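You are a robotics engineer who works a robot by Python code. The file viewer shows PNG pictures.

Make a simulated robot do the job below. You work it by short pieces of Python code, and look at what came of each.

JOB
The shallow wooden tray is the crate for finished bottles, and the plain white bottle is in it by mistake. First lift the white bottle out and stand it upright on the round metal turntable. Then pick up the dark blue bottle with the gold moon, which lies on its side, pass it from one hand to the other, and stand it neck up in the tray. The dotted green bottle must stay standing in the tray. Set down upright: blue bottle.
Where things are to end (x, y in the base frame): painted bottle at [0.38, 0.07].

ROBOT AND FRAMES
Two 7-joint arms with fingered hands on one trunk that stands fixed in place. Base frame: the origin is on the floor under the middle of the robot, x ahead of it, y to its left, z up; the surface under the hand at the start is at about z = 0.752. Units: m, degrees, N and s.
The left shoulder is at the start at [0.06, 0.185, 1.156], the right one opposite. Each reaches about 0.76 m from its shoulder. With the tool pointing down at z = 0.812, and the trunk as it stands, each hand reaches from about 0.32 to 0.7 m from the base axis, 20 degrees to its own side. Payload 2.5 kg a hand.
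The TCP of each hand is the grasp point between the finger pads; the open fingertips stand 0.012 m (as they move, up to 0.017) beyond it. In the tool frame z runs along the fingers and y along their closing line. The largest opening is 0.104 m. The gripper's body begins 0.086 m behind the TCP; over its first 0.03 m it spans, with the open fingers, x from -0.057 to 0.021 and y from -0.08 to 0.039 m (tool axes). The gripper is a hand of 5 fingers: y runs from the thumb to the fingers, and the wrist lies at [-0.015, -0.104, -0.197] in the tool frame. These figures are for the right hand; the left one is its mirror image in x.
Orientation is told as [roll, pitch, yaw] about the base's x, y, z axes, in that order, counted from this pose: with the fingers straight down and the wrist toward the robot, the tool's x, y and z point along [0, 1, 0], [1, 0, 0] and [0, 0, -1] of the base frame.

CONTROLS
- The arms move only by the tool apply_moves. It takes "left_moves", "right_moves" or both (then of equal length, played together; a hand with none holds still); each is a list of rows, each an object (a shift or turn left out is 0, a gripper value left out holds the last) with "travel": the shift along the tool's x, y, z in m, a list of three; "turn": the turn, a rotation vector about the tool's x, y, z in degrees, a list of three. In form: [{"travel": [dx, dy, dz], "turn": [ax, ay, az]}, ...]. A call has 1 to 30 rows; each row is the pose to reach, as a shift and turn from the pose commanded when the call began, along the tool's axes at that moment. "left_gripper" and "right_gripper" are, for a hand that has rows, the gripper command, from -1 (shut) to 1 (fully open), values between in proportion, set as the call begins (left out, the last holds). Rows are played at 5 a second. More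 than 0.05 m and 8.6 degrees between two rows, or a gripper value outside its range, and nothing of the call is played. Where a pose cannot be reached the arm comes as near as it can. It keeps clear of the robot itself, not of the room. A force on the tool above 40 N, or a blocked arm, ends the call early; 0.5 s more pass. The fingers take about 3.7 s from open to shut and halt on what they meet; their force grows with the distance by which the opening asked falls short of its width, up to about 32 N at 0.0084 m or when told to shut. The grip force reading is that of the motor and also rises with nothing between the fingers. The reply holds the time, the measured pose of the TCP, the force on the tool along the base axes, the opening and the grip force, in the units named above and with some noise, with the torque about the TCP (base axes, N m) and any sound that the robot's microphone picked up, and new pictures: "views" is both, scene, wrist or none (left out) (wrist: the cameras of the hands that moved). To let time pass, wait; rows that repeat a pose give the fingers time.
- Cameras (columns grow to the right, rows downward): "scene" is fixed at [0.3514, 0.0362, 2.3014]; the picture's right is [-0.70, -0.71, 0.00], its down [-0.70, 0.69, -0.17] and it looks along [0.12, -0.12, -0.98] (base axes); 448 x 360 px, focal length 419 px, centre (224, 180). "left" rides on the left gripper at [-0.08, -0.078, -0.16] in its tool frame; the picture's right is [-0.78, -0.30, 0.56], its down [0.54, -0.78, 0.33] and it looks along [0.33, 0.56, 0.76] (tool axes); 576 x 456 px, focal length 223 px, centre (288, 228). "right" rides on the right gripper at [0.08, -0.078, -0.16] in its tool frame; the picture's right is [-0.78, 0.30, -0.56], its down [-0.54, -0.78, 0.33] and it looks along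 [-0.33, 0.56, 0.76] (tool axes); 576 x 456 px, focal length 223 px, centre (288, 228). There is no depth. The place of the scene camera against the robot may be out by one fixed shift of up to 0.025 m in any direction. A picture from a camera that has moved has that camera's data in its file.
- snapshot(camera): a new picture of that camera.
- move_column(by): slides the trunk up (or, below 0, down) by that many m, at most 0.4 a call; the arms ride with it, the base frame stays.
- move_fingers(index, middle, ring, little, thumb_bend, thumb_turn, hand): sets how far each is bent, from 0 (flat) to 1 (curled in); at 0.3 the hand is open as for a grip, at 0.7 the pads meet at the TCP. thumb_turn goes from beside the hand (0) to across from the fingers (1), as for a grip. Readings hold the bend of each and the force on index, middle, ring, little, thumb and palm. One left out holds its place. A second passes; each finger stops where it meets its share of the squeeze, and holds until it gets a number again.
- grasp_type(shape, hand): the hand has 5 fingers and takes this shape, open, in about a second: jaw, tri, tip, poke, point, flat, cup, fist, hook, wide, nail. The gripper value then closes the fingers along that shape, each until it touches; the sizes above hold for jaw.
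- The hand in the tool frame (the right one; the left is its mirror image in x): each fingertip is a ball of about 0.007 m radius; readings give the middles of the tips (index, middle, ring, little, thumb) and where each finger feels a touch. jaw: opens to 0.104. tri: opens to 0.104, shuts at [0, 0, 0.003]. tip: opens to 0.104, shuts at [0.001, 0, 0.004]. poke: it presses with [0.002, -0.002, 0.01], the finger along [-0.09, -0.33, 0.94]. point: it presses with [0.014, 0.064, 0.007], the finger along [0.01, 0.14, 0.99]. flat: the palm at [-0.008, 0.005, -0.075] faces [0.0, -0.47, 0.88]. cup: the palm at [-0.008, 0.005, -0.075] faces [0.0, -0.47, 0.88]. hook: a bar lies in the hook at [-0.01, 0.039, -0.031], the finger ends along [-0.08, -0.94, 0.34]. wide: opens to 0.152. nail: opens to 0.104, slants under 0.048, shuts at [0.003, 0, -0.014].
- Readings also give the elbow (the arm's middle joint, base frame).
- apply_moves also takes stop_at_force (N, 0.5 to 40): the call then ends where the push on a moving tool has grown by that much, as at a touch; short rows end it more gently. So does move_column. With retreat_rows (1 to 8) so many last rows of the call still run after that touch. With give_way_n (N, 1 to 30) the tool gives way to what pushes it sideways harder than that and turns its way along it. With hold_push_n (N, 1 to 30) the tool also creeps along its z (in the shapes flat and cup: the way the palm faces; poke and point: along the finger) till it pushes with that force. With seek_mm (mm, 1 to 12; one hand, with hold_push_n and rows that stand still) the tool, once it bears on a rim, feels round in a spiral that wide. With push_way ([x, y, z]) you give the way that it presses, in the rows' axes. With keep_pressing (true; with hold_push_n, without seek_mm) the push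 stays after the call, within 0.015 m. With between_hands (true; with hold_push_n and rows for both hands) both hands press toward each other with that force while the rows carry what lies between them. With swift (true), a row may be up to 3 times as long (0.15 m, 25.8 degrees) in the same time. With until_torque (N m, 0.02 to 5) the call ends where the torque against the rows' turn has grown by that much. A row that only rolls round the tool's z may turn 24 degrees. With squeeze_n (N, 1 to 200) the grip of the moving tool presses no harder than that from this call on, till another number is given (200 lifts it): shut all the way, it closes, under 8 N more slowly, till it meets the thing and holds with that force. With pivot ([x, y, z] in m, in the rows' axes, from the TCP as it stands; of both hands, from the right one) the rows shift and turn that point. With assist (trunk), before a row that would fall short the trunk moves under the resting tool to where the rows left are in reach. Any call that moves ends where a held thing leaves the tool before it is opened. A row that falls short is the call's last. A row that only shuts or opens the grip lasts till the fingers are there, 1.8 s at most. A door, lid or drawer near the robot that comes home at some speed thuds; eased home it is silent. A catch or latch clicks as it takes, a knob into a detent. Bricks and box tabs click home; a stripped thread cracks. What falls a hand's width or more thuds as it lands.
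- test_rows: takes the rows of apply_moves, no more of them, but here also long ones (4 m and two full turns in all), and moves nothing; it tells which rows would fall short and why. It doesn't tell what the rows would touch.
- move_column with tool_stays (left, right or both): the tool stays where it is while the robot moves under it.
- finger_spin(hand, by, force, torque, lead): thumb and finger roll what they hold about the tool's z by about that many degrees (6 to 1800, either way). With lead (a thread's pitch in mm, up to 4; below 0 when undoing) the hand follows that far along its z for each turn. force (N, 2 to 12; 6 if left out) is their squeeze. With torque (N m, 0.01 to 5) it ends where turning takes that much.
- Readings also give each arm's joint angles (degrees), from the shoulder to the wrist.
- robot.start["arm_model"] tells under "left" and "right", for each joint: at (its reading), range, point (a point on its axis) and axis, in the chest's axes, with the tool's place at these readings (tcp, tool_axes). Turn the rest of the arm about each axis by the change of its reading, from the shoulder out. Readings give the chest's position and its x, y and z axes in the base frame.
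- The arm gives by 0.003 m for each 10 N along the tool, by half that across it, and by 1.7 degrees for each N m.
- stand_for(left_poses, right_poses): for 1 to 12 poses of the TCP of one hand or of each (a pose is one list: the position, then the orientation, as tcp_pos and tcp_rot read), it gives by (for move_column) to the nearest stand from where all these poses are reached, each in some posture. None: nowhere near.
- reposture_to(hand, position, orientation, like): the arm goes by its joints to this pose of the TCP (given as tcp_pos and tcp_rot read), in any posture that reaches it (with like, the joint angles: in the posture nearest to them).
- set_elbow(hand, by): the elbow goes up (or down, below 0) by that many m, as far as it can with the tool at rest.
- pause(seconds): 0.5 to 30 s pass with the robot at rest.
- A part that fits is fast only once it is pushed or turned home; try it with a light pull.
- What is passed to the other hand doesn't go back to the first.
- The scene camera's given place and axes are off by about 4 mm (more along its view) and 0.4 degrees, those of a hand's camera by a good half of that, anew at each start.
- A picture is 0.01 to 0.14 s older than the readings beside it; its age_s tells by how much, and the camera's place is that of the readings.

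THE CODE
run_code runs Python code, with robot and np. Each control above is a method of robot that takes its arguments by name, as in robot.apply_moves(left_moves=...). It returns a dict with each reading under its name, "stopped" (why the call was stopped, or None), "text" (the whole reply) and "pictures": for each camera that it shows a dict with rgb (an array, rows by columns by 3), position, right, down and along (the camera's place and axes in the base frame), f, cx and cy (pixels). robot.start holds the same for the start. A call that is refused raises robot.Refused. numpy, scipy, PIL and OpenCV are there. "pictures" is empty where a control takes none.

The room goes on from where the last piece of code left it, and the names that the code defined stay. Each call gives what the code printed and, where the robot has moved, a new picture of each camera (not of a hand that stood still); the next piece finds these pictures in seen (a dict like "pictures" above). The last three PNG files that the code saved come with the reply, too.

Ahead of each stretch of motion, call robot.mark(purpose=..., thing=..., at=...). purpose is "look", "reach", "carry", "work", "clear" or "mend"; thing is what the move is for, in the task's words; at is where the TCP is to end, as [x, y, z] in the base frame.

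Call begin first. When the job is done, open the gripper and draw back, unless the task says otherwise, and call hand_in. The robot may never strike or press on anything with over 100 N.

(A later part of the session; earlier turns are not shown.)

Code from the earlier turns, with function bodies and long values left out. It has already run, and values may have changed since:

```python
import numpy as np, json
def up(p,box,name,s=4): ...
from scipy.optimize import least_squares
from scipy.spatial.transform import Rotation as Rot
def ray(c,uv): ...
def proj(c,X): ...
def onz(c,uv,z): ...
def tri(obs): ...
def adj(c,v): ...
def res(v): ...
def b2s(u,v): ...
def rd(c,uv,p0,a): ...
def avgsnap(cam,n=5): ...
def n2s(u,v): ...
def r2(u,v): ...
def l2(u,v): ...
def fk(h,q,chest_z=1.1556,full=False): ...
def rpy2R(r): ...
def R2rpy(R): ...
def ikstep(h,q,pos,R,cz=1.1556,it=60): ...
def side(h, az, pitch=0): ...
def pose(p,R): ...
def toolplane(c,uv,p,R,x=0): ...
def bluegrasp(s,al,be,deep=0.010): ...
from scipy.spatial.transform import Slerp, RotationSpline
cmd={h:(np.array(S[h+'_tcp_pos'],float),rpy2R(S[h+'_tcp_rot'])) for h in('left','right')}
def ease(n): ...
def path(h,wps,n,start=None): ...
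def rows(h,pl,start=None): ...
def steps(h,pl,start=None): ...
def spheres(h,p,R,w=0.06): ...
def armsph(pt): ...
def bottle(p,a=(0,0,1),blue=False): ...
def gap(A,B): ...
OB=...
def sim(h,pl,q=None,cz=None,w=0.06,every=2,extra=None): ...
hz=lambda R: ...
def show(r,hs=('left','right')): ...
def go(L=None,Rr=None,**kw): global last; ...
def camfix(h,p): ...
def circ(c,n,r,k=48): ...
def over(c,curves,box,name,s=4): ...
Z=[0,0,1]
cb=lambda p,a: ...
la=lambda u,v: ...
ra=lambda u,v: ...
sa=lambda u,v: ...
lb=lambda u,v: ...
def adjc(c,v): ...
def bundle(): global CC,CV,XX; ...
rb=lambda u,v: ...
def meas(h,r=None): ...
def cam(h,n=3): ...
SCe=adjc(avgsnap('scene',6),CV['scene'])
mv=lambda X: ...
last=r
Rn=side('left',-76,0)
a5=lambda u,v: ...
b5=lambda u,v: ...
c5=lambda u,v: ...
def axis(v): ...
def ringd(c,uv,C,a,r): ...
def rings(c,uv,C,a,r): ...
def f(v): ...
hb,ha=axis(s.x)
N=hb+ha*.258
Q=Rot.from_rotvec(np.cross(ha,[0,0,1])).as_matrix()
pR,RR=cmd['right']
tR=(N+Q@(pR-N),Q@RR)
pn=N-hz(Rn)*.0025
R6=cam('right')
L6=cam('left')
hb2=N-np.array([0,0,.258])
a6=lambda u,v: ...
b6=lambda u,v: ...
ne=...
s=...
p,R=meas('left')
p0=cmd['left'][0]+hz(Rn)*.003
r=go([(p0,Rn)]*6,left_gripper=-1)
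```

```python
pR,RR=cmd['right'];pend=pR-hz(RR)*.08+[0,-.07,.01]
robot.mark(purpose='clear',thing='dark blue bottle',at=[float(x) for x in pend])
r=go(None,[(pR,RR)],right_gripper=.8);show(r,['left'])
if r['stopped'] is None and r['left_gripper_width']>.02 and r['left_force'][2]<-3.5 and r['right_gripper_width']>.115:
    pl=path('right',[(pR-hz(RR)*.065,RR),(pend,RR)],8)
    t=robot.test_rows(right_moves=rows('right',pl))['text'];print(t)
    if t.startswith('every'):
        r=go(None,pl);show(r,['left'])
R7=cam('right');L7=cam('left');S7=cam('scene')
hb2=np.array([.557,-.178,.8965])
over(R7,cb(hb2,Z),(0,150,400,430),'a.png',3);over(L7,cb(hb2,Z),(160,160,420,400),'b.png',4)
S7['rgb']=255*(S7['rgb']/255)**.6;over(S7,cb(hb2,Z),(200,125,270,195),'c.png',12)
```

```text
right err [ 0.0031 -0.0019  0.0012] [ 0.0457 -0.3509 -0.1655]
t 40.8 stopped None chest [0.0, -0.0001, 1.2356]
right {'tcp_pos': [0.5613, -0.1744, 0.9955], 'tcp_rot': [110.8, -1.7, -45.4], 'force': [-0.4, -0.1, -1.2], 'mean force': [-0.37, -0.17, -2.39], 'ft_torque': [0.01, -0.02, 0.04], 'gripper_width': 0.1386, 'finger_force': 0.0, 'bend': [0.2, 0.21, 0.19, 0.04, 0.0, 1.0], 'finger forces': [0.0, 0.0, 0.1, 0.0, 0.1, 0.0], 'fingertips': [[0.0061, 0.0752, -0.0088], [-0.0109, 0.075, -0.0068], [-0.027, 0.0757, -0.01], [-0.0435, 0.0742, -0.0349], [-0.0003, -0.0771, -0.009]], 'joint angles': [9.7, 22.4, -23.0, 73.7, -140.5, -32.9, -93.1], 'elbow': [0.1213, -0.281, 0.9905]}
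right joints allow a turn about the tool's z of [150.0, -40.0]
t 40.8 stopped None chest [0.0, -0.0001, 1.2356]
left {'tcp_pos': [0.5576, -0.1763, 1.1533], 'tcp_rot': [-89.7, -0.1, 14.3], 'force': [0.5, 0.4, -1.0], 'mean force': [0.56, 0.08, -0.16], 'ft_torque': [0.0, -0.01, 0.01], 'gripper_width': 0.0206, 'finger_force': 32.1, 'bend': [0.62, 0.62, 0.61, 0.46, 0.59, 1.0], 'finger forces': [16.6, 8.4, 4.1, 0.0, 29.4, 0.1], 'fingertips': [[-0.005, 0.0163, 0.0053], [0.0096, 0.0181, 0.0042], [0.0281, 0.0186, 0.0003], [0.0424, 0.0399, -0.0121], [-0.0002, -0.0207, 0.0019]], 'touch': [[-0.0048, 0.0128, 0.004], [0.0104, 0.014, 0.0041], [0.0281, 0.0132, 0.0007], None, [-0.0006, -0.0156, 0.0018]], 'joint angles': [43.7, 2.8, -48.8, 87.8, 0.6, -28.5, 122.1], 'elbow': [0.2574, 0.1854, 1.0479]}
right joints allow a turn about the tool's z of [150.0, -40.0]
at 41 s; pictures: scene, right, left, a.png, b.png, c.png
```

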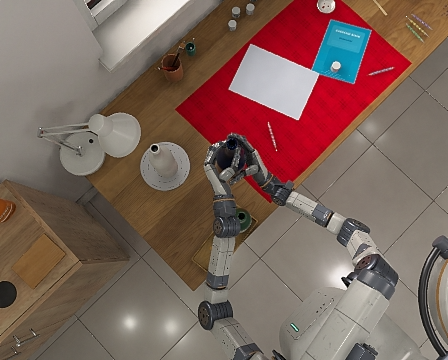

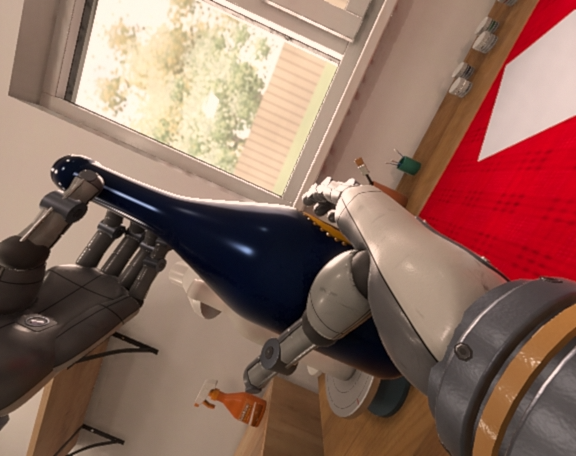

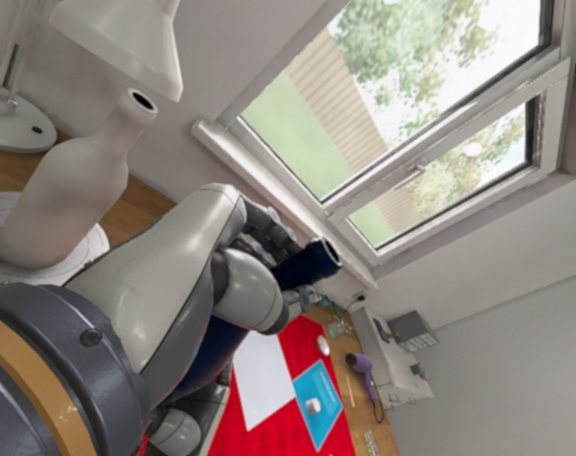

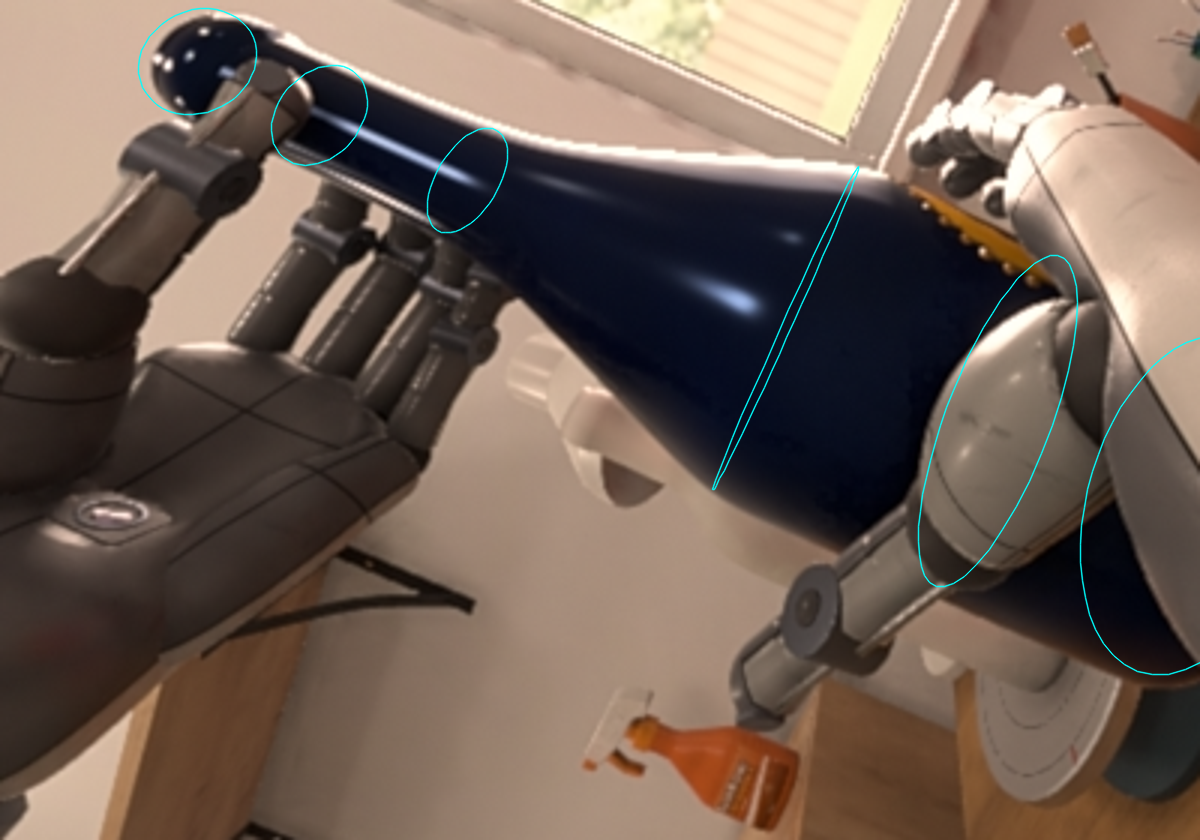

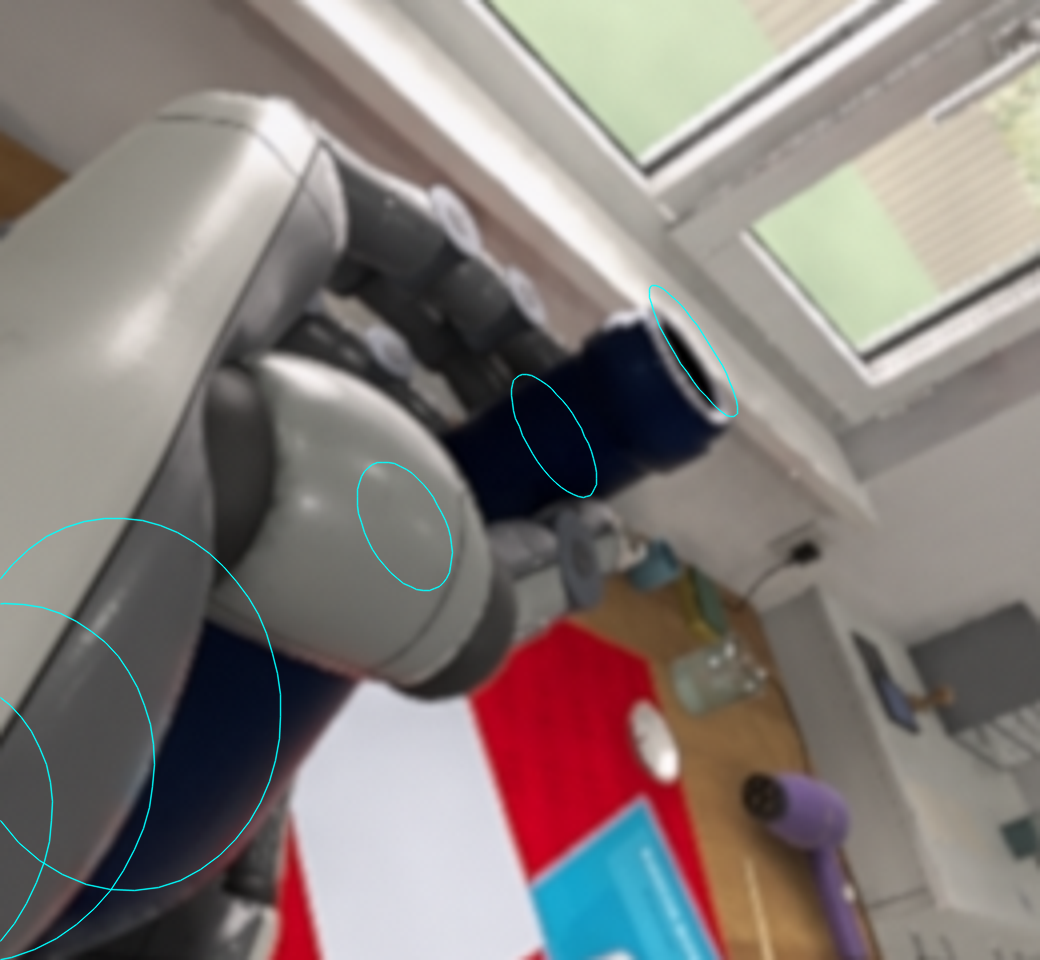

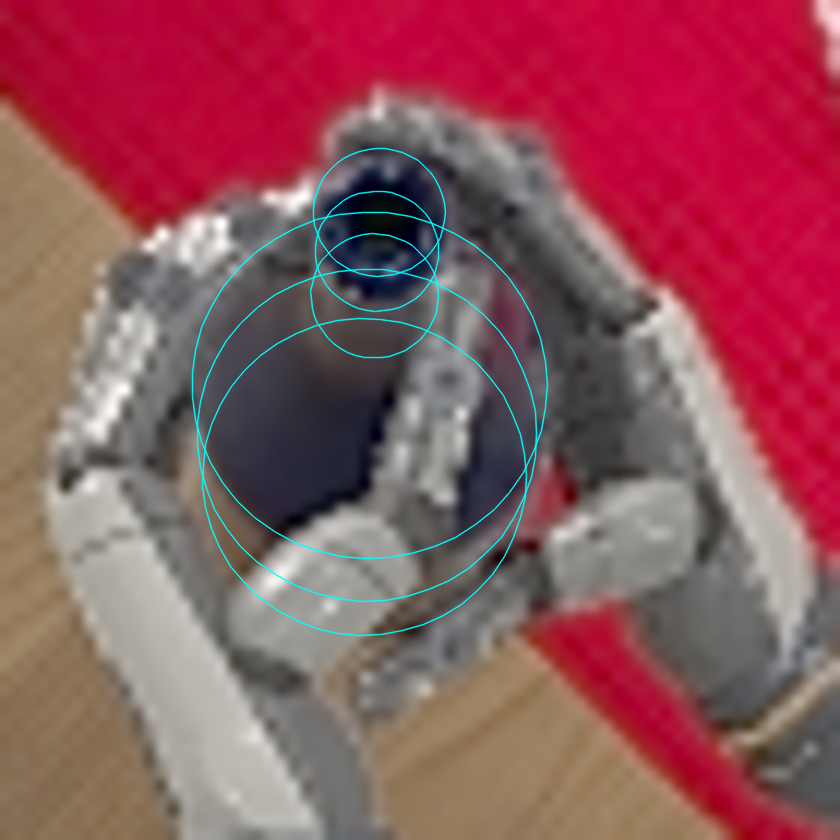

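```python
pl=path('right',[(pR-hz(RR)*.065,RR),(pend,RR)],9)
t=robot.test_rows(right_moves=rows('right',pl))['text'];print(t)
if t.startswith('every'):
    r=go(None,pl);show(r,['left'])
R7=cam('right');L7=cam('left');S7=cam('scene')
hb2=np.array([.556,-.177,.8945])
over(R7,cb(hb2,Z),(0,150,400,430),'a.png',3);over(L7,cb(hb2,Z),(160,160,420,400),'b.png',4)
S7['rgb']=255*(S7['rgb']/255)**.6;over(S7,cb(hb2,Z),(200,125,270,195),'c.png',12)
```

```text
every row is in reach
right fingertips at the last pose, as now bent (base frame): [[0.55, -0.36, 1.009], [0.555, -0.356, 0.994], [0.558, -0.355, 0.978], [0.546, -0.365, 0.953], [0.444, -0.252, 0.999]]
right err [ 0.0055  0.001  -0.0021] [-0.0254 -0.4212 -0.1652]
t 43.2 stopped None chest [0.0001, 0.0, 1.2356]
right {'tcp_pos': [0.5074, -0.2984, 1.0022], 'tcp_rot': [110.8, -1.8, -45.4], 'force': [-0.2, -0.1, -0.1], 'ft_torque': [-0.02, -0.01, -0.01], 'gripper_width': 0.1381, 'finger_force': 0.1, 'bend': [0.2, 0.21, 0.19, 0.09, 0.0, 1.0], 'finger forces': [0.0, 0.1, 0.0, 0.0, 0.0, 0.0], 'fingertips': [[0.0061, 0.0752, -0.0088], [-0.0109, 0.075, -0.0068], [-0.027, 0.0757, -0.01], [-0.044, 0.0717, -0.0315], [-0.0003, -0.0771, -0.009]], 'joint angles': [-1.5, 42.7, -19.4, 78.0, -136.7, -40.9, -78.4], 'elbow': [0.0726, -0.3621, 1.0333]}
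right joints allow a turn about the tool's z of [140.0, -50.0]
t 43.2 stopped None chest [0.0001, 0.0, 1.2356]
left {'tcp_pos': [0.5577, -0.1763, 1.1535], 'tcp_rot': [-89.7, -0.2, 14.3], 'force': [-0.5, 0.2, -0.1], 'ft_torque': [-0.01, -0.1, 0.0], 'gripper_width': 0.0202, 'finger_force': 32.1, 'bend': [0.62, 0.62, 0.63, 0.46, 0.58, 1.0], 'finger forces': [17.5, 9.2, 3.8, 0.0, 29.4, 0.1], 'fingertips': [[-0.0016, 0.0171, 0.004], [0.011, 0.0171, 0.0044], [0.0269, 0.0171, 0.0001], [0.0424, 0.0399, -0.0121], [-0.0002, -0.0207, 0.0019]], 'touch': [[-0.0018, 0.013, 0.0037], [0.0113, 0.0124, 0.0035], [0.0274, 0.0126, 0.0004], None, [0.0001, -0.0155, 0.0027]], 'joint angles': [43.7, 2.8, -48.8, 87.8, 0.5, -28.5, 122.0], 'elbow': [0.2574, 0.1854, 1.0479]}
right joints allow a turn about the tool's z of [140.0, -50.0]
at 43 s; pictures: scene, right, a.png, b.png, c.png
```

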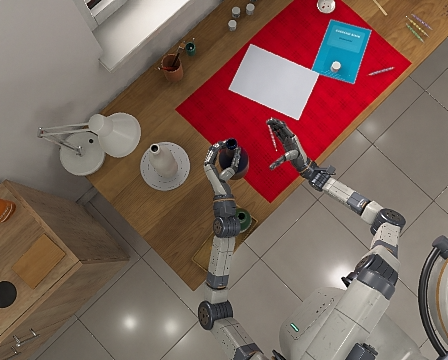

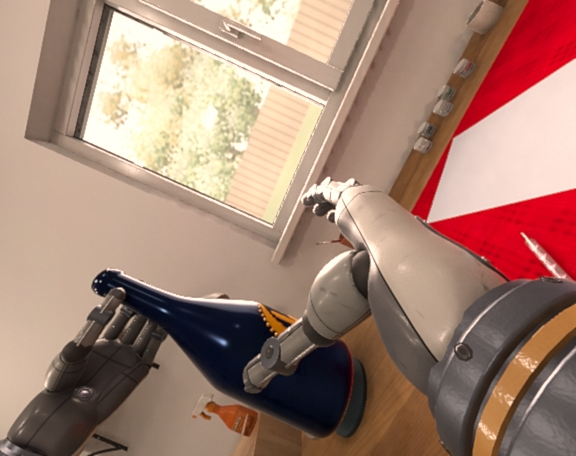

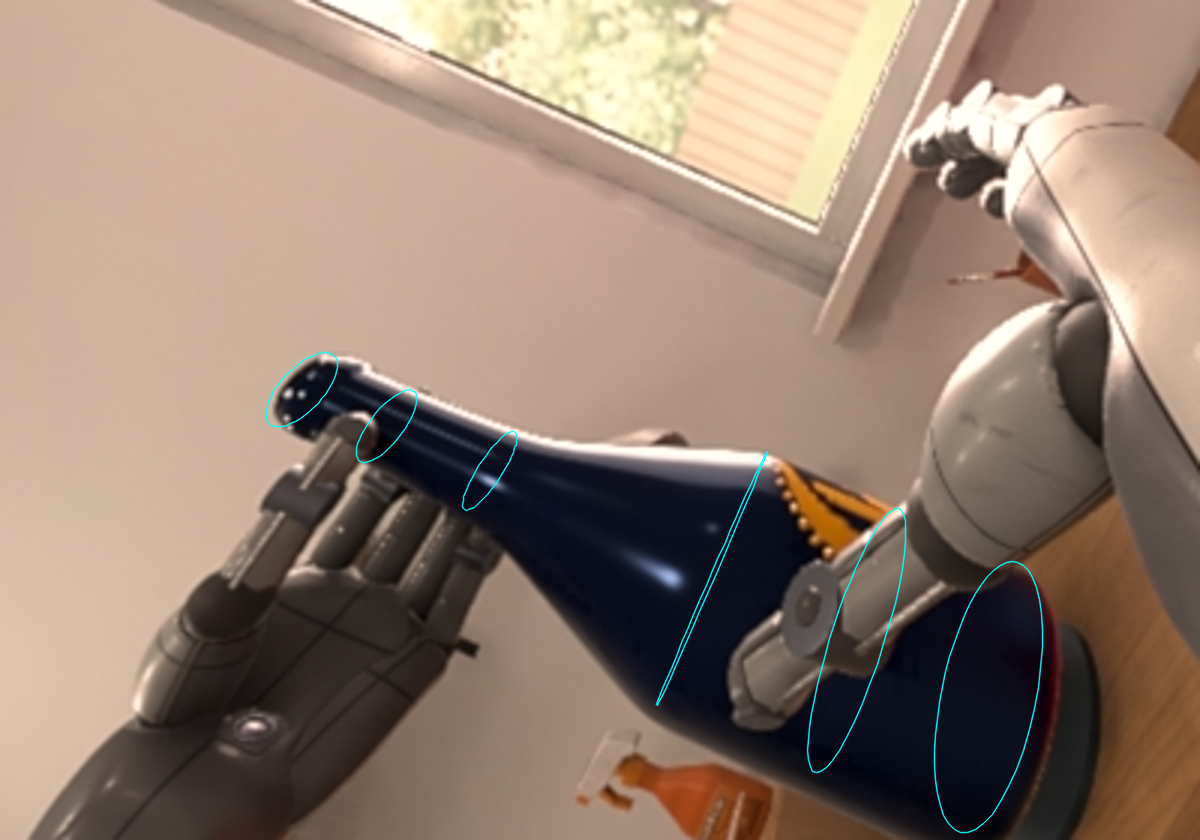

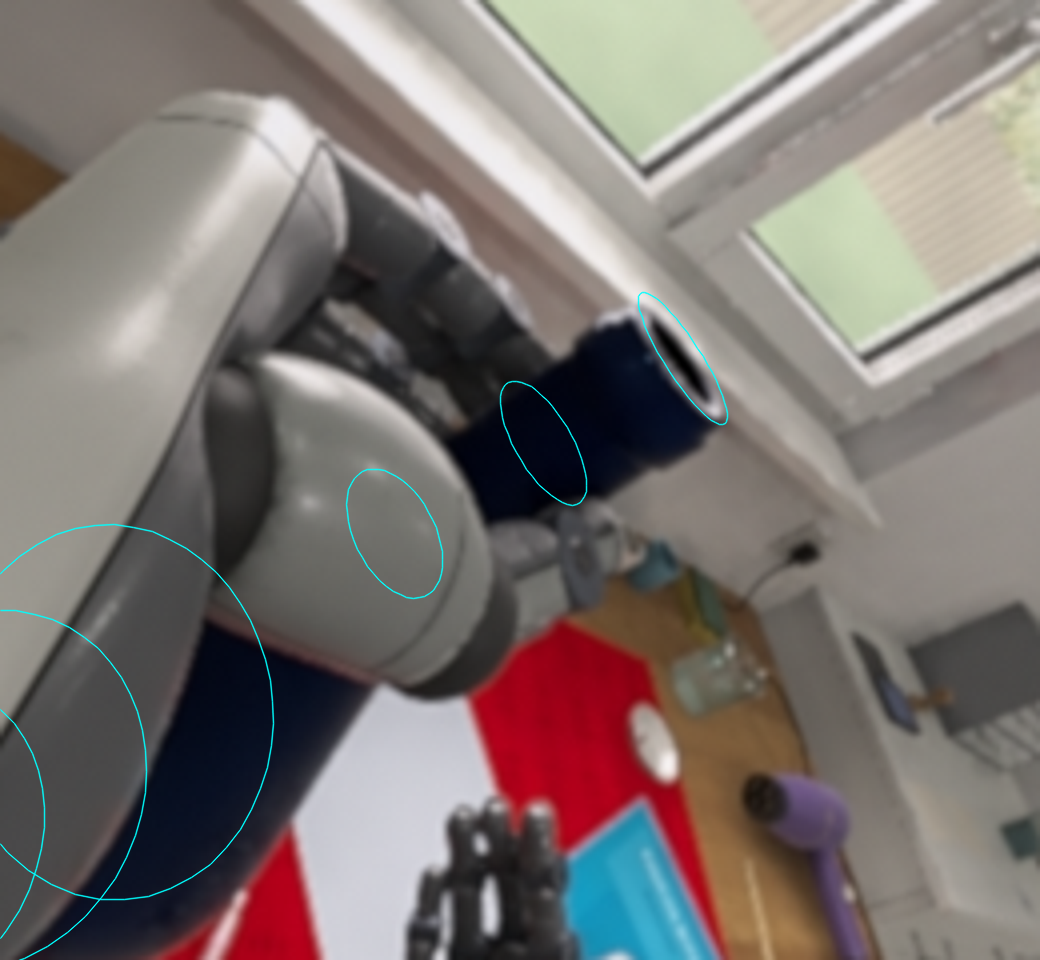

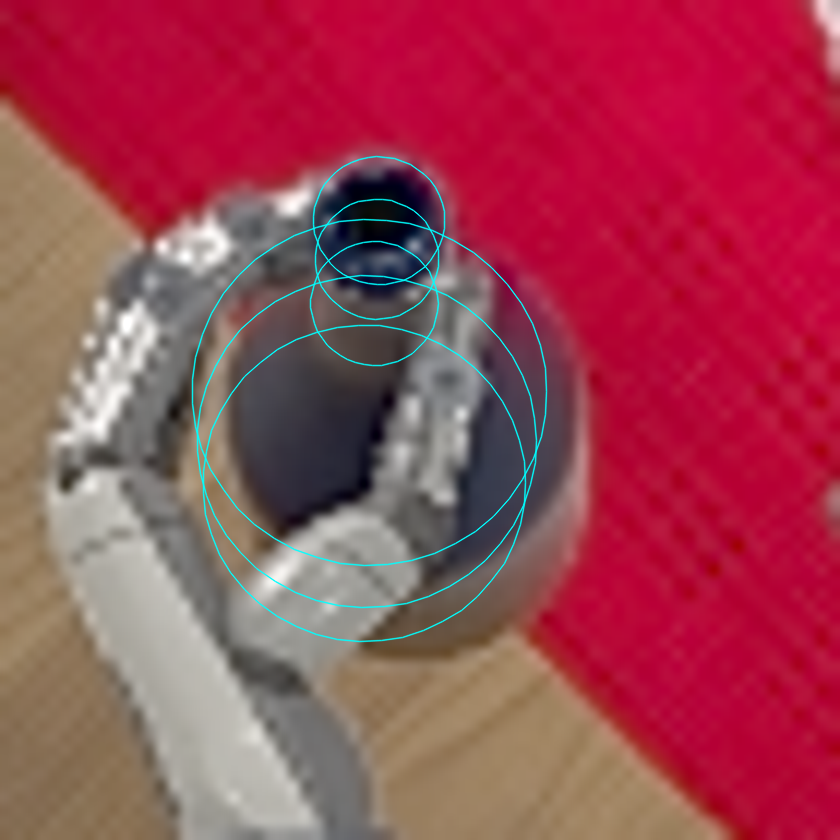

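```python
R8=cam('right');L8=cam('left');S8=cam('scene')
print(np.abs(R8['rgb']-R7['rgb']).max())
up(R8,(80,256,380,456),'a.png',4);up(L8,(160,220,360,410),'b.png',5)
S8['rgb']=255*(S8['rgb']/255)**.6;up(S8,(200,125,270,195),'c.png',12)
```

```text
21.0
at 43 s; pictures: a.png, b.png, c.png
```

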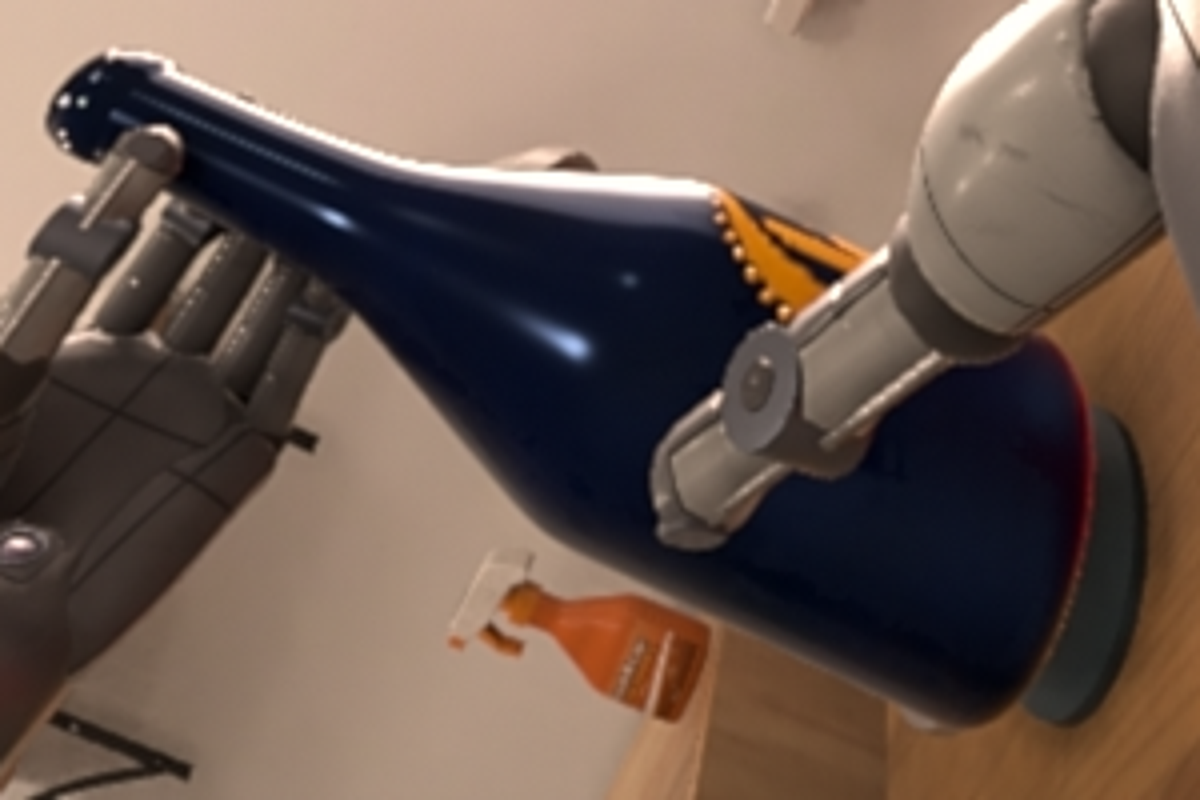

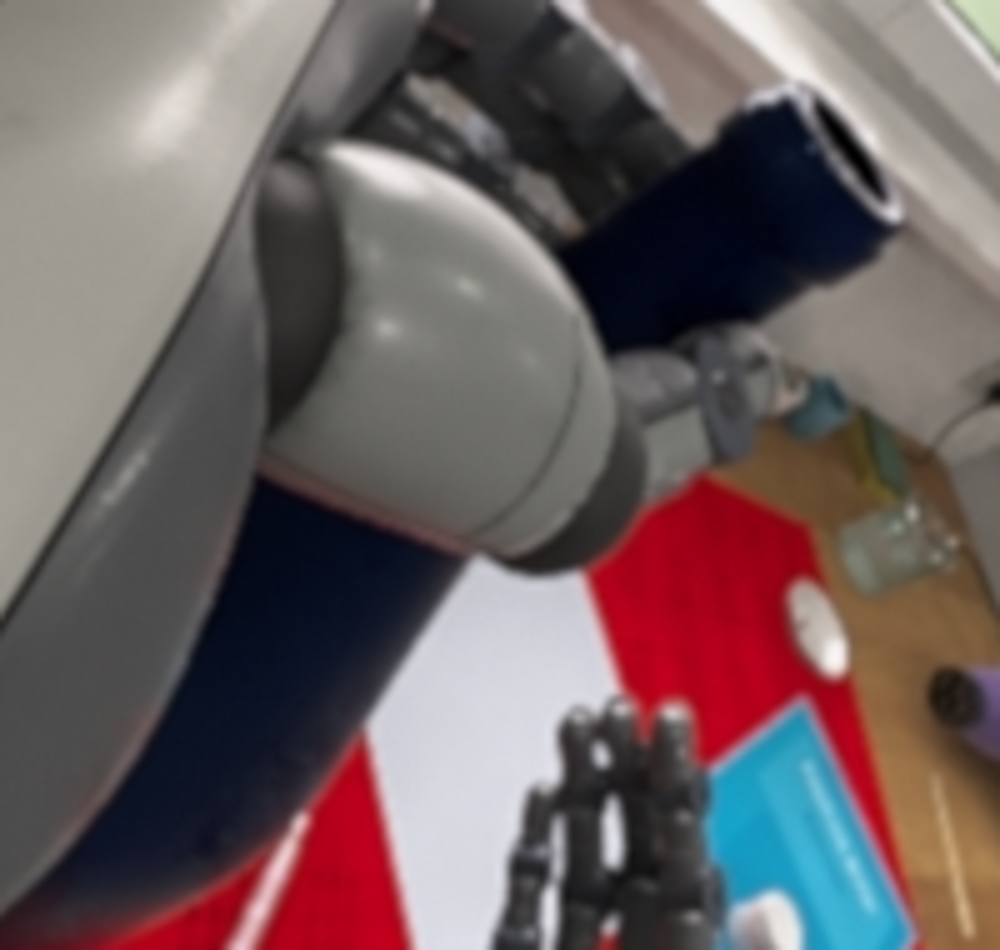

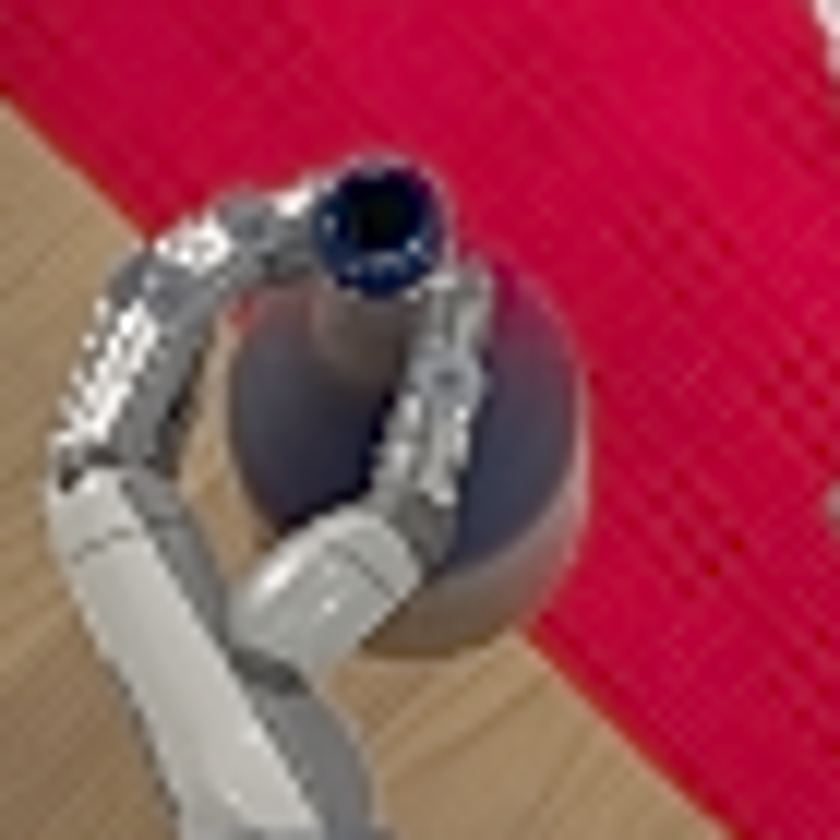

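```python
a8=lambda u,v:(80+u/4,256+v/4);b8=lambda u,v:(160+u/5,220+v/5)
def f(v):
    p0,a=axis(v);r=[]
    for p in[(200,81),(320,132),(200,213),(290,262)]:r.append(abs(rd(R8,a8(*p),p0,a)[1])-.0148)
    for c,uv in[(R8,a8(*p)) for p in[(600,563),(720,622),(860,686),(780,211),(850,246)]]+[(S8,c5(228,420)),(S8,c5(590,440))]:r.append(abs(rd(c,uv,p0,a)[1])-.0465)
    for c,uv in[(L8,b8(852,153)),(S8,c5(376,221))]:
        o,d=ray(c,uv);r+=list(np.cross(p0+a*v[5]-o,d))
    r.append(rings(R8,a8(50,108),p0+a*(v[5]-.002),a,.0142))
    for c,uv in[(R8,a8(1060,352)),(R8,a8(975,726)),(S8,c5(420,660)),(S8,c5(510,632)),(S8,c5(570,570))]:r.append(rings(c,uv,p0+a*.005,a,.0455))
    r.append(rings(R8,a8(1088,545),p0+a*.001,a,.043))
    r.append(rings(L8,b8(200,892),p0+a*.119,a,.0463))
    return np.array(r)*1000
s=least_squares(f,[.54,-.18,.89,0,0,.29]);print(s.x,np.round(s.fun,1))
hb,ha=axis(s.x);p,R=meas('left');bt,at=R.T@(hb-p),R.T@ha;Lb_=s.x[5];print(bt,at,np.degrees(np.arccos(ha[2])))
# tray cross-section from the empty-tray scene picture
from scipy.ndimage import map_coordinates
cT=np.mean([XX[k] for k in('trFL','trNL','trFR','trNR')],0);eL=(XX['trFL']+XX['trNL']-XX['trFR']-XX['trNR']);eL/=np.linalg.norm(eL);eW=np.cross(eL,[0,0,1])
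print(cT,eL,eW,'white was at',(np.array([.3826,.0703,.764])-cT)@eW,(np.array([.3826,.0703,.764])-cT)@eL)
g=SCe['rgb'][...,0]-.7*SCe['rgb'][...,2]
for w in np.r_[np.arange(-.06,-.041,.0015),np.arange(.042,.061,.0015)]:
    X=cT+w*eW+np.linspace(-.01,.115,120)[:,None]*eL;uv=proj(SCe,X)-.5
    print(round(w,4),round(map_coordinates(g,[uv[:,1],uv[:,0]],order=1).mean(),1),end=' | ')
```

```text
[ 0.5387 -0.1853  0.8955  0.0587  0.0272  0.2916] [ 0.5  1.2 -0.   1.6  0.3  0.8  0.6  1.1  0.1  0.2  0.3 -0.2  0.  -0.5  0.7 -0.6  0.2 -0.2 -0.7 -0.2 -0.1 -1.2 -0.3  0.2  0.8]
[ 0.2579 -0.0215  0.0053] [-0.9976  0.067  -0.017 ] 3.703688801593994
[0.3909 0.0108 0.7641] [-0.1362  0.9907 -0.0003] [ 0.9907  0.1362 -0.    ] white was at -0.0001599676271165739 0.060042818614057386
-0.06 56.2 | -0.0585 59.4 | -0.057 62.8 | -0.0555 64.0 | -0.054 62.7 | -0.0525 61.5 | -0.051 62.0 | -0.0495 63.9 | -0.048 66.7 | -0.0465 69.2 | -0.045 70.7 | -0.0435 71.5 | -0.042 71.9 | 0.042 69.4 | 0.0435 69.3 | 0.045 69.2 | 0.0465 68.6 | 0.048 67.0 | 0.0495 65.5 | 0.051 65.7 | 0.0525 66.7 | 0.054 65.6 | 0.0555 62.0 | 0.057 58.5 | 0.0585 56.6 | 0.06 56.2 |
at 43 s; pictures: none, as the robot has not moved
```

```python
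pL,RL=cmd['left'];pm,Rm=meas('left')
Q=Rot.from_rotvec(np.cross(ha,[0,0,1])).as_matrix()
Rf=Rot.from_euler('z',3,degrees=True).as_matrix()@Q@RL
Rfm=Rf@RL.T@Rm
tcpfor=lambda b:np.array(b)-Rfm@bt
B=np.array([.3825,.069,.756])
Rmid=Slerp([0,1],Rot.from_matrix([RL,Rf]))
pl=path('left',[(tcpfor([.548,-.05,.875]),Rmid(.6).as_matrix()),(tcpfor([.49,.06,.83]),Rf),(tcpfor(B+[0,0,.028]),Rf)],22)
print(steps('left',pl));sim('left',pl,w=.025,every=3)
print('bottle gaps',min(gap(bottle(p+R@bt,R@at,True),OB['green']) for p,R in pl),min(gap(bottle(p+R@bt,R@at,True),OB['white']) for p,R in pl))
t=robot.test_rows(left_moves=rows('left',pl+[(tcpfor(B),Rf)]))['text'];print(t)
if t.startswith('every'):
    robot.mark(purpose='carry',thing='dark blue bottle',at=[float(x) for x in tcpfor(B)])
    r=go(pl)
    L9=cam('left');S9=cam('scene',5);p,R=meas('left');print(p+R@bt,R@at)
    prof=[(0.005,.046),(.12,.0465),(.215,.0155),(.258,.0145),(.2916,.015)]
    tray=np.array([XX[k] for k in('trFL','trNL','trNR','trFR','trFL')])
    over(L9,cb(p+R@bt,R@at)+[tray],(120,200,400,456),'a.png',4)
    S9['rgb']=255*(S9['rgb']/255)**.6;over(S9,cb(p+R@bt,R@at)+[tray],(180,205,260,290),'b.png',12);up(S9,(180,205,260,290),'c.png',12)
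```

```text
(np.float64(0.0274), np.float64(0.47))
0 [ 0.558 -0.169  1.153] [ 44   4 -49  88   2 -28 122] e0.000 elb [0.26 0.19 1.05] {'green': 0.051} tab 0.271
3 [ 0.557 -0.131  1.149] [ 42  12 -48  94   5 -27 122] e0.000 elb [0.25 0.22 1.05] {'green': 0.068} tab 0.282
6 [ 0.554 -0.076  1.14 ] [ 40  22 -47 100   9 -23 122] e0.000 elb [0.23 0.27 1.05] {'green': 0.096} tab 0.279
9 [ 0.544 -0.011  1.124] [ 35  34 -45 105  12 -17 123] e0.000 elb [0.2  0.33 1.05] {} tab 0.286
12 [0.509 0.052 1.099] [ 22  46 -37 111  11  -8 125] e0.000 elb [0.15 0.37 1.06] {} tab 0.278
15 [0.467 0.067 1.075] [  6  47 -28 117   7  -4 123] e0.000 elb [0.1  0.38 1.05] {} tab 0.254
18 [0.418 0.071 1.055] [-10  46 -20 123   3  -1 121] e0.000 elb [0.04 0.37 1.04] {} tab 0.241
21 [0.386 0.071 1.043] [-20  44 -16 126   1   3 118] e0.000 elb [0.01 0.37 1.04] {} tab 0.229
bottle gaps 0.049590645182865815 0.08934114783380162
every row is in reach
left fingertips at the last pose, as now bent (base frame): [[0.402, 0.072, 1.017], [0.403, 0.072, 1.004], [0.403, 0.076, 0.988], [0.422, 0.095, 0.974], [0.366, 0.062, 1.013]]
left err [-0.0007 -0.0001 -0.0014] [ 0.3377 -0.0685  0.3418]
t 48.5 stopped None chest [-0.0003, -0.0009, 1.2365]
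left {'tcp_pos': [0.3855, 0.071, 1.0415], 'tcp_rot': [-89.0, -3.8, 17.3], 'force': [-0.4, 0.5, 0.0], 'ft_torque': [0.02, -0.06, 0.0], 'gripper_width': 0.0195, 'finger_force': 31.6, 'bend': [0.62, 0.63, 0.64, 0.46, 0.59, 1.0], 'finger forces': [16.9, 7.8, 3.6, 0.0, 28.2, 0.0], 'fingertips': [[-0.007, 0.0173, 0.0034], [0.0118, 0.0169, 0.0041], [0.0281, 0.0154, -0.0002], [0.0424, 0.0399, -0.0121], [-0.0002, -0.0208, 0.0032]], 'touch': [[-0.0073, 0.0134, 0.0035], [0.0123, 0.011, 0.0038], [0.0274, 0.0128, 0.0016], None, [0.0006, -0.0172, 0.0025]], 'joint angles': [-20.4, 43.5, -16.0, 126.3, 4.5, 2.5, 113.6], 'elbow': [0.0075, 0.3694, 1.0441]}
left joints allow a turn about the tool's z of [360.0, -190.0]
[0.3816 0.0689 0.7826] [ 0.0008 -0.0001  1.    ]
at 49 s; pictures: scene, left, a.png, b.png, c.png
```

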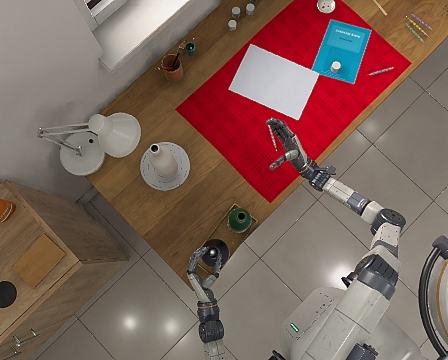

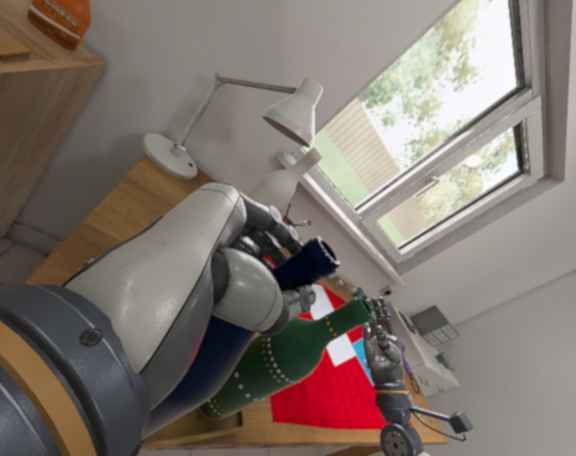

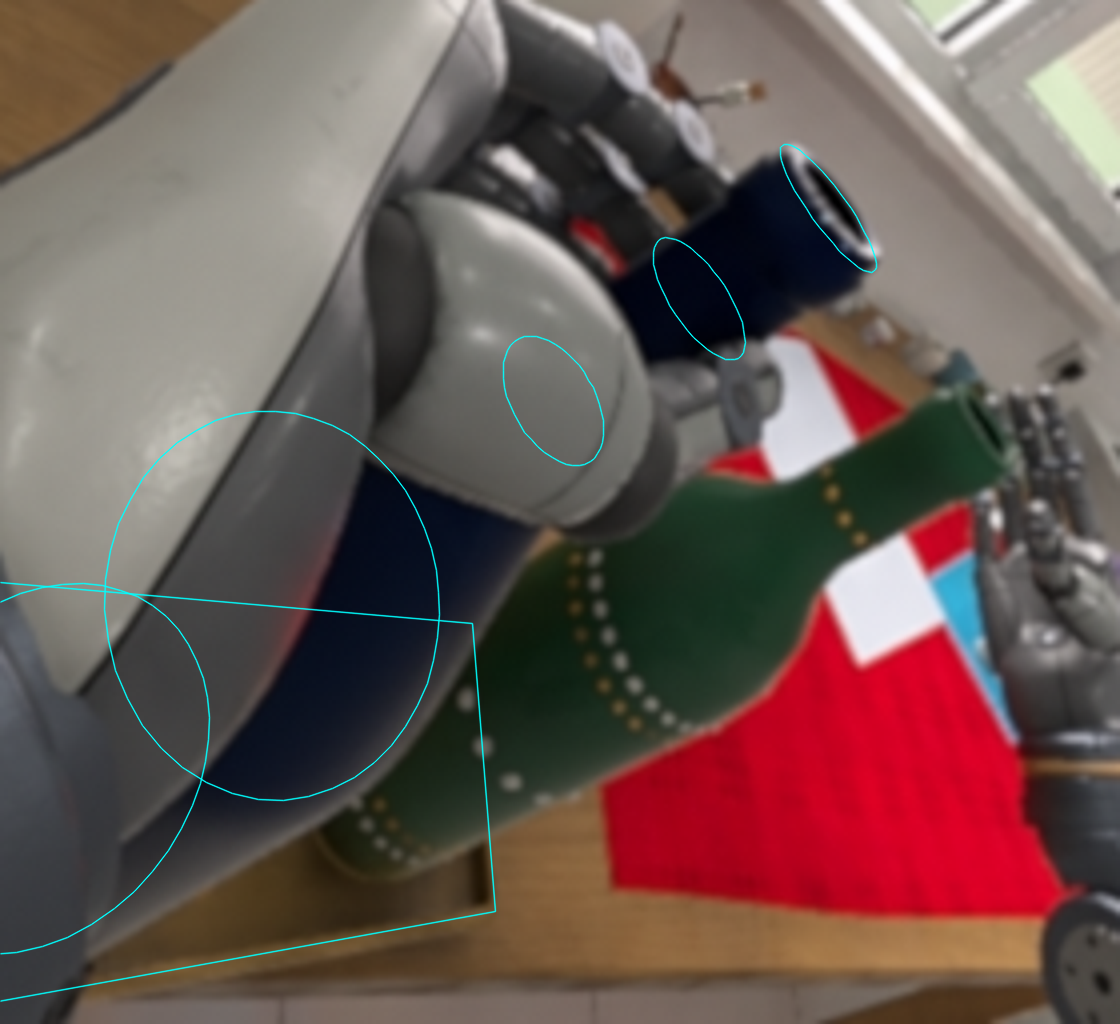

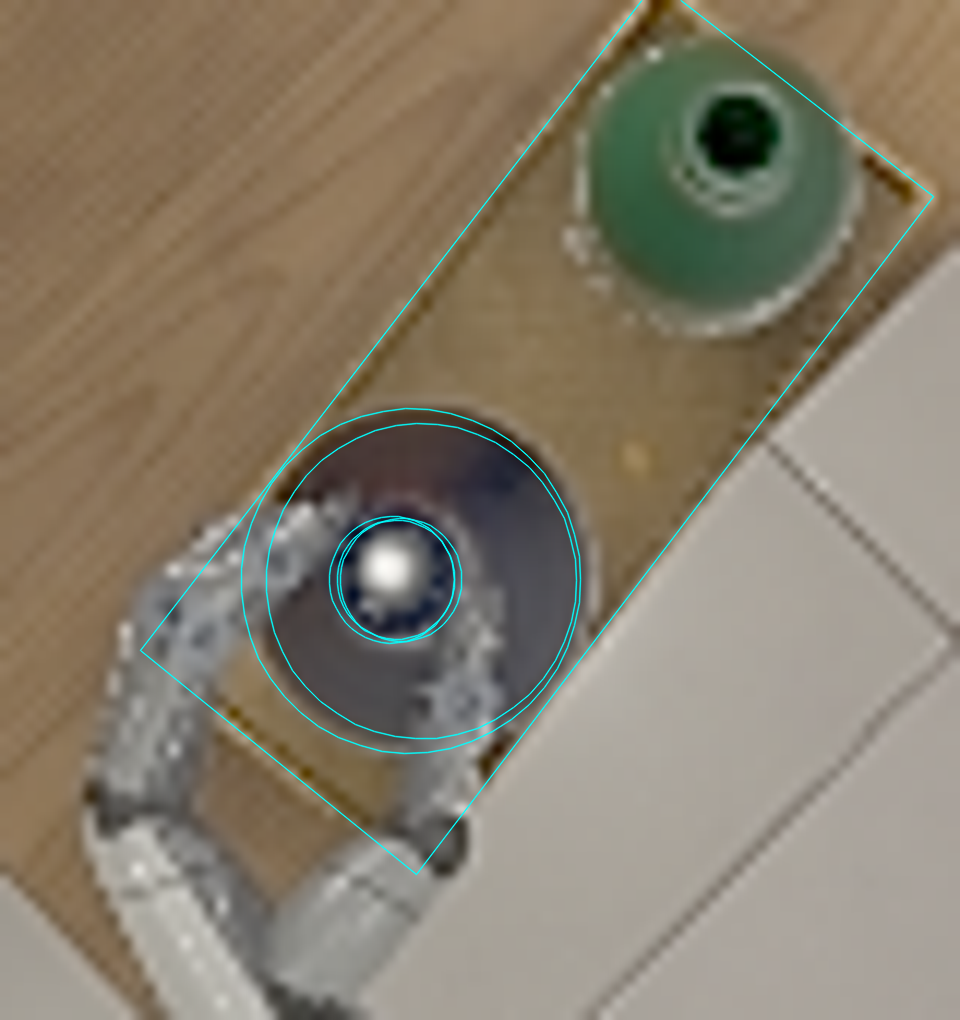

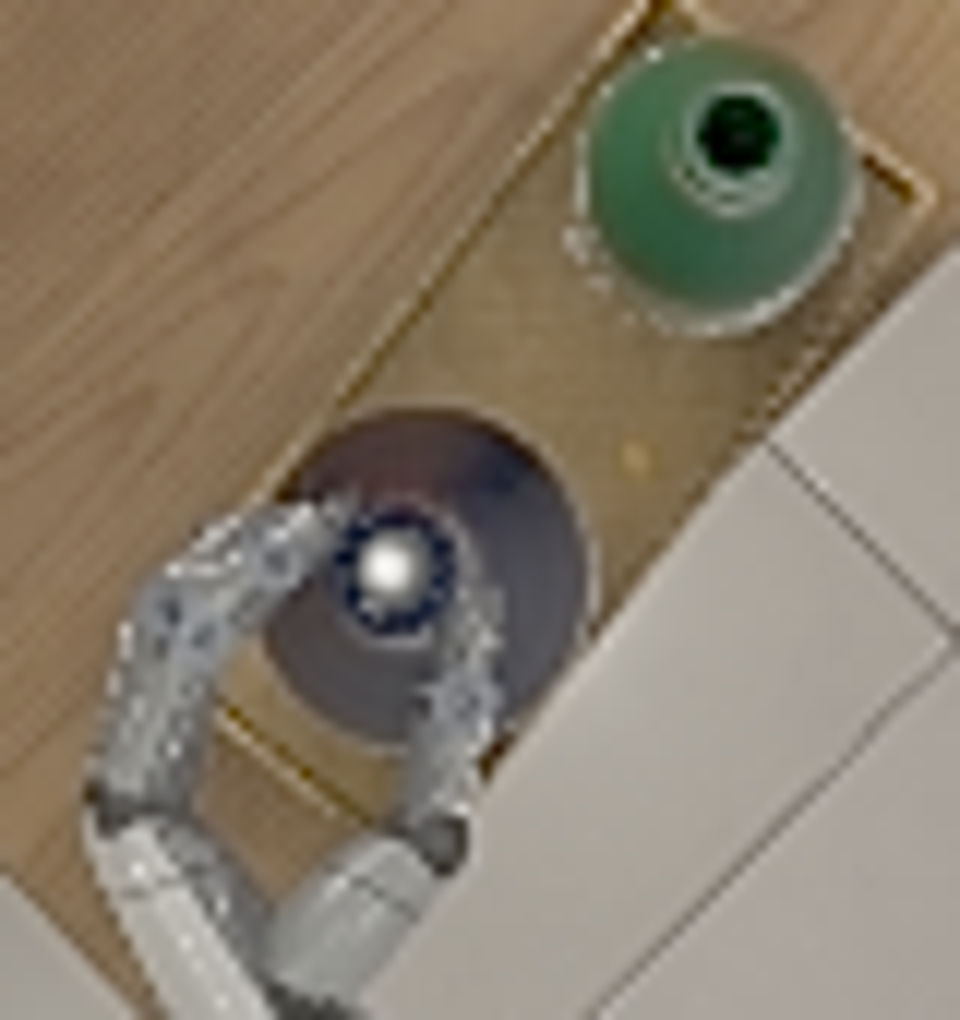

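```python
p0=cmd['left'][0];sh=np.array([.0033,.002,0])
pl=[(p0+sh*k-[0,0,d],Rf) for k,d in[(.45,.004),(.85,.0085),(1,.013),(1,.017),(1,.0205),(1,.0235),(1,.026),(1,.028),(1,.030),(1,.032),(1,.034),(1,.036)]]
r=go(pl,stop_at_force=4)
p,R=meas('left');print(p+R@bt,R@at)
L9=cam('left');S9=cam('scene',5)
over(L9,cb(p+R@bt,R@at)+[tray],(120,200,400,456),'a.png',4)
S9['rgb']=255*(S9['rgb']/255)**.6;over(S9,cb(p+R@bt,R@at)+[tray],(180,205,260,290),'b.png',12)
```

```text
left err [-0.0022 -0.0015  0.0087] [-0.0072  0.0344  0.1223]
t 51.1 stopped stopped in row 11 (left hand): the force on the tool changed by as much as was asked; the commanded pose now lies on the row's line, as far along as the tool got chest [-0.0008, -0.0009, 1.2363]
left {'tcp_pos': [0.3873, 0.0716, 1.0156], 'tcp_rot': [-89.3, -3.6, 17.1], 'force': [-2.1, -0.5, 0.7], 'ft_torque': [-0.04, 0.24, 0.0], 'gripper_width': 0.0189, 'finger_force': 31.9, 'bend': [0.62, 0.64, 0.64, 0.46, 0.58, 1.0], 'finger forces': [23.7, 6.6, 2.2, 0.1, 33.8, 0.0], 'fingertips': [[-0.0146, 0.0157, 0.0039], [0.0109, 0.0146, 0.0035], [0.0276, 0.0161, 0.0005], [0.0424, 0.0399, -0.0121], [-0.0014, -0.0233, 0.0026]], 'touch': [[-0.0139, 0.0119, 0.0044], [0.0105, 0.0109, 0.0031], [0.0273, 0.0115, 0.0012], None, [-0.001, -0.018, 0.0039]], 'joint angles': [-19.8, 41.9, -18.0, 120.5, 4.2, 7.5, 112.1], 'elbow': [0.0097, 0.3601, 1.0375]}
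left joints allow a turn about the tool's z of [360.0, -190.0]
stopped in row 11 (left hand) the force on the tool changed by as much as was asked; the commanded pose now lies on the row's line, as far along as the tool got
[0.3829 0.068  0.7568] [0.0026 0.0059 1.    ]
at 51 s; pictures: scene, left, a.png, b.png
```

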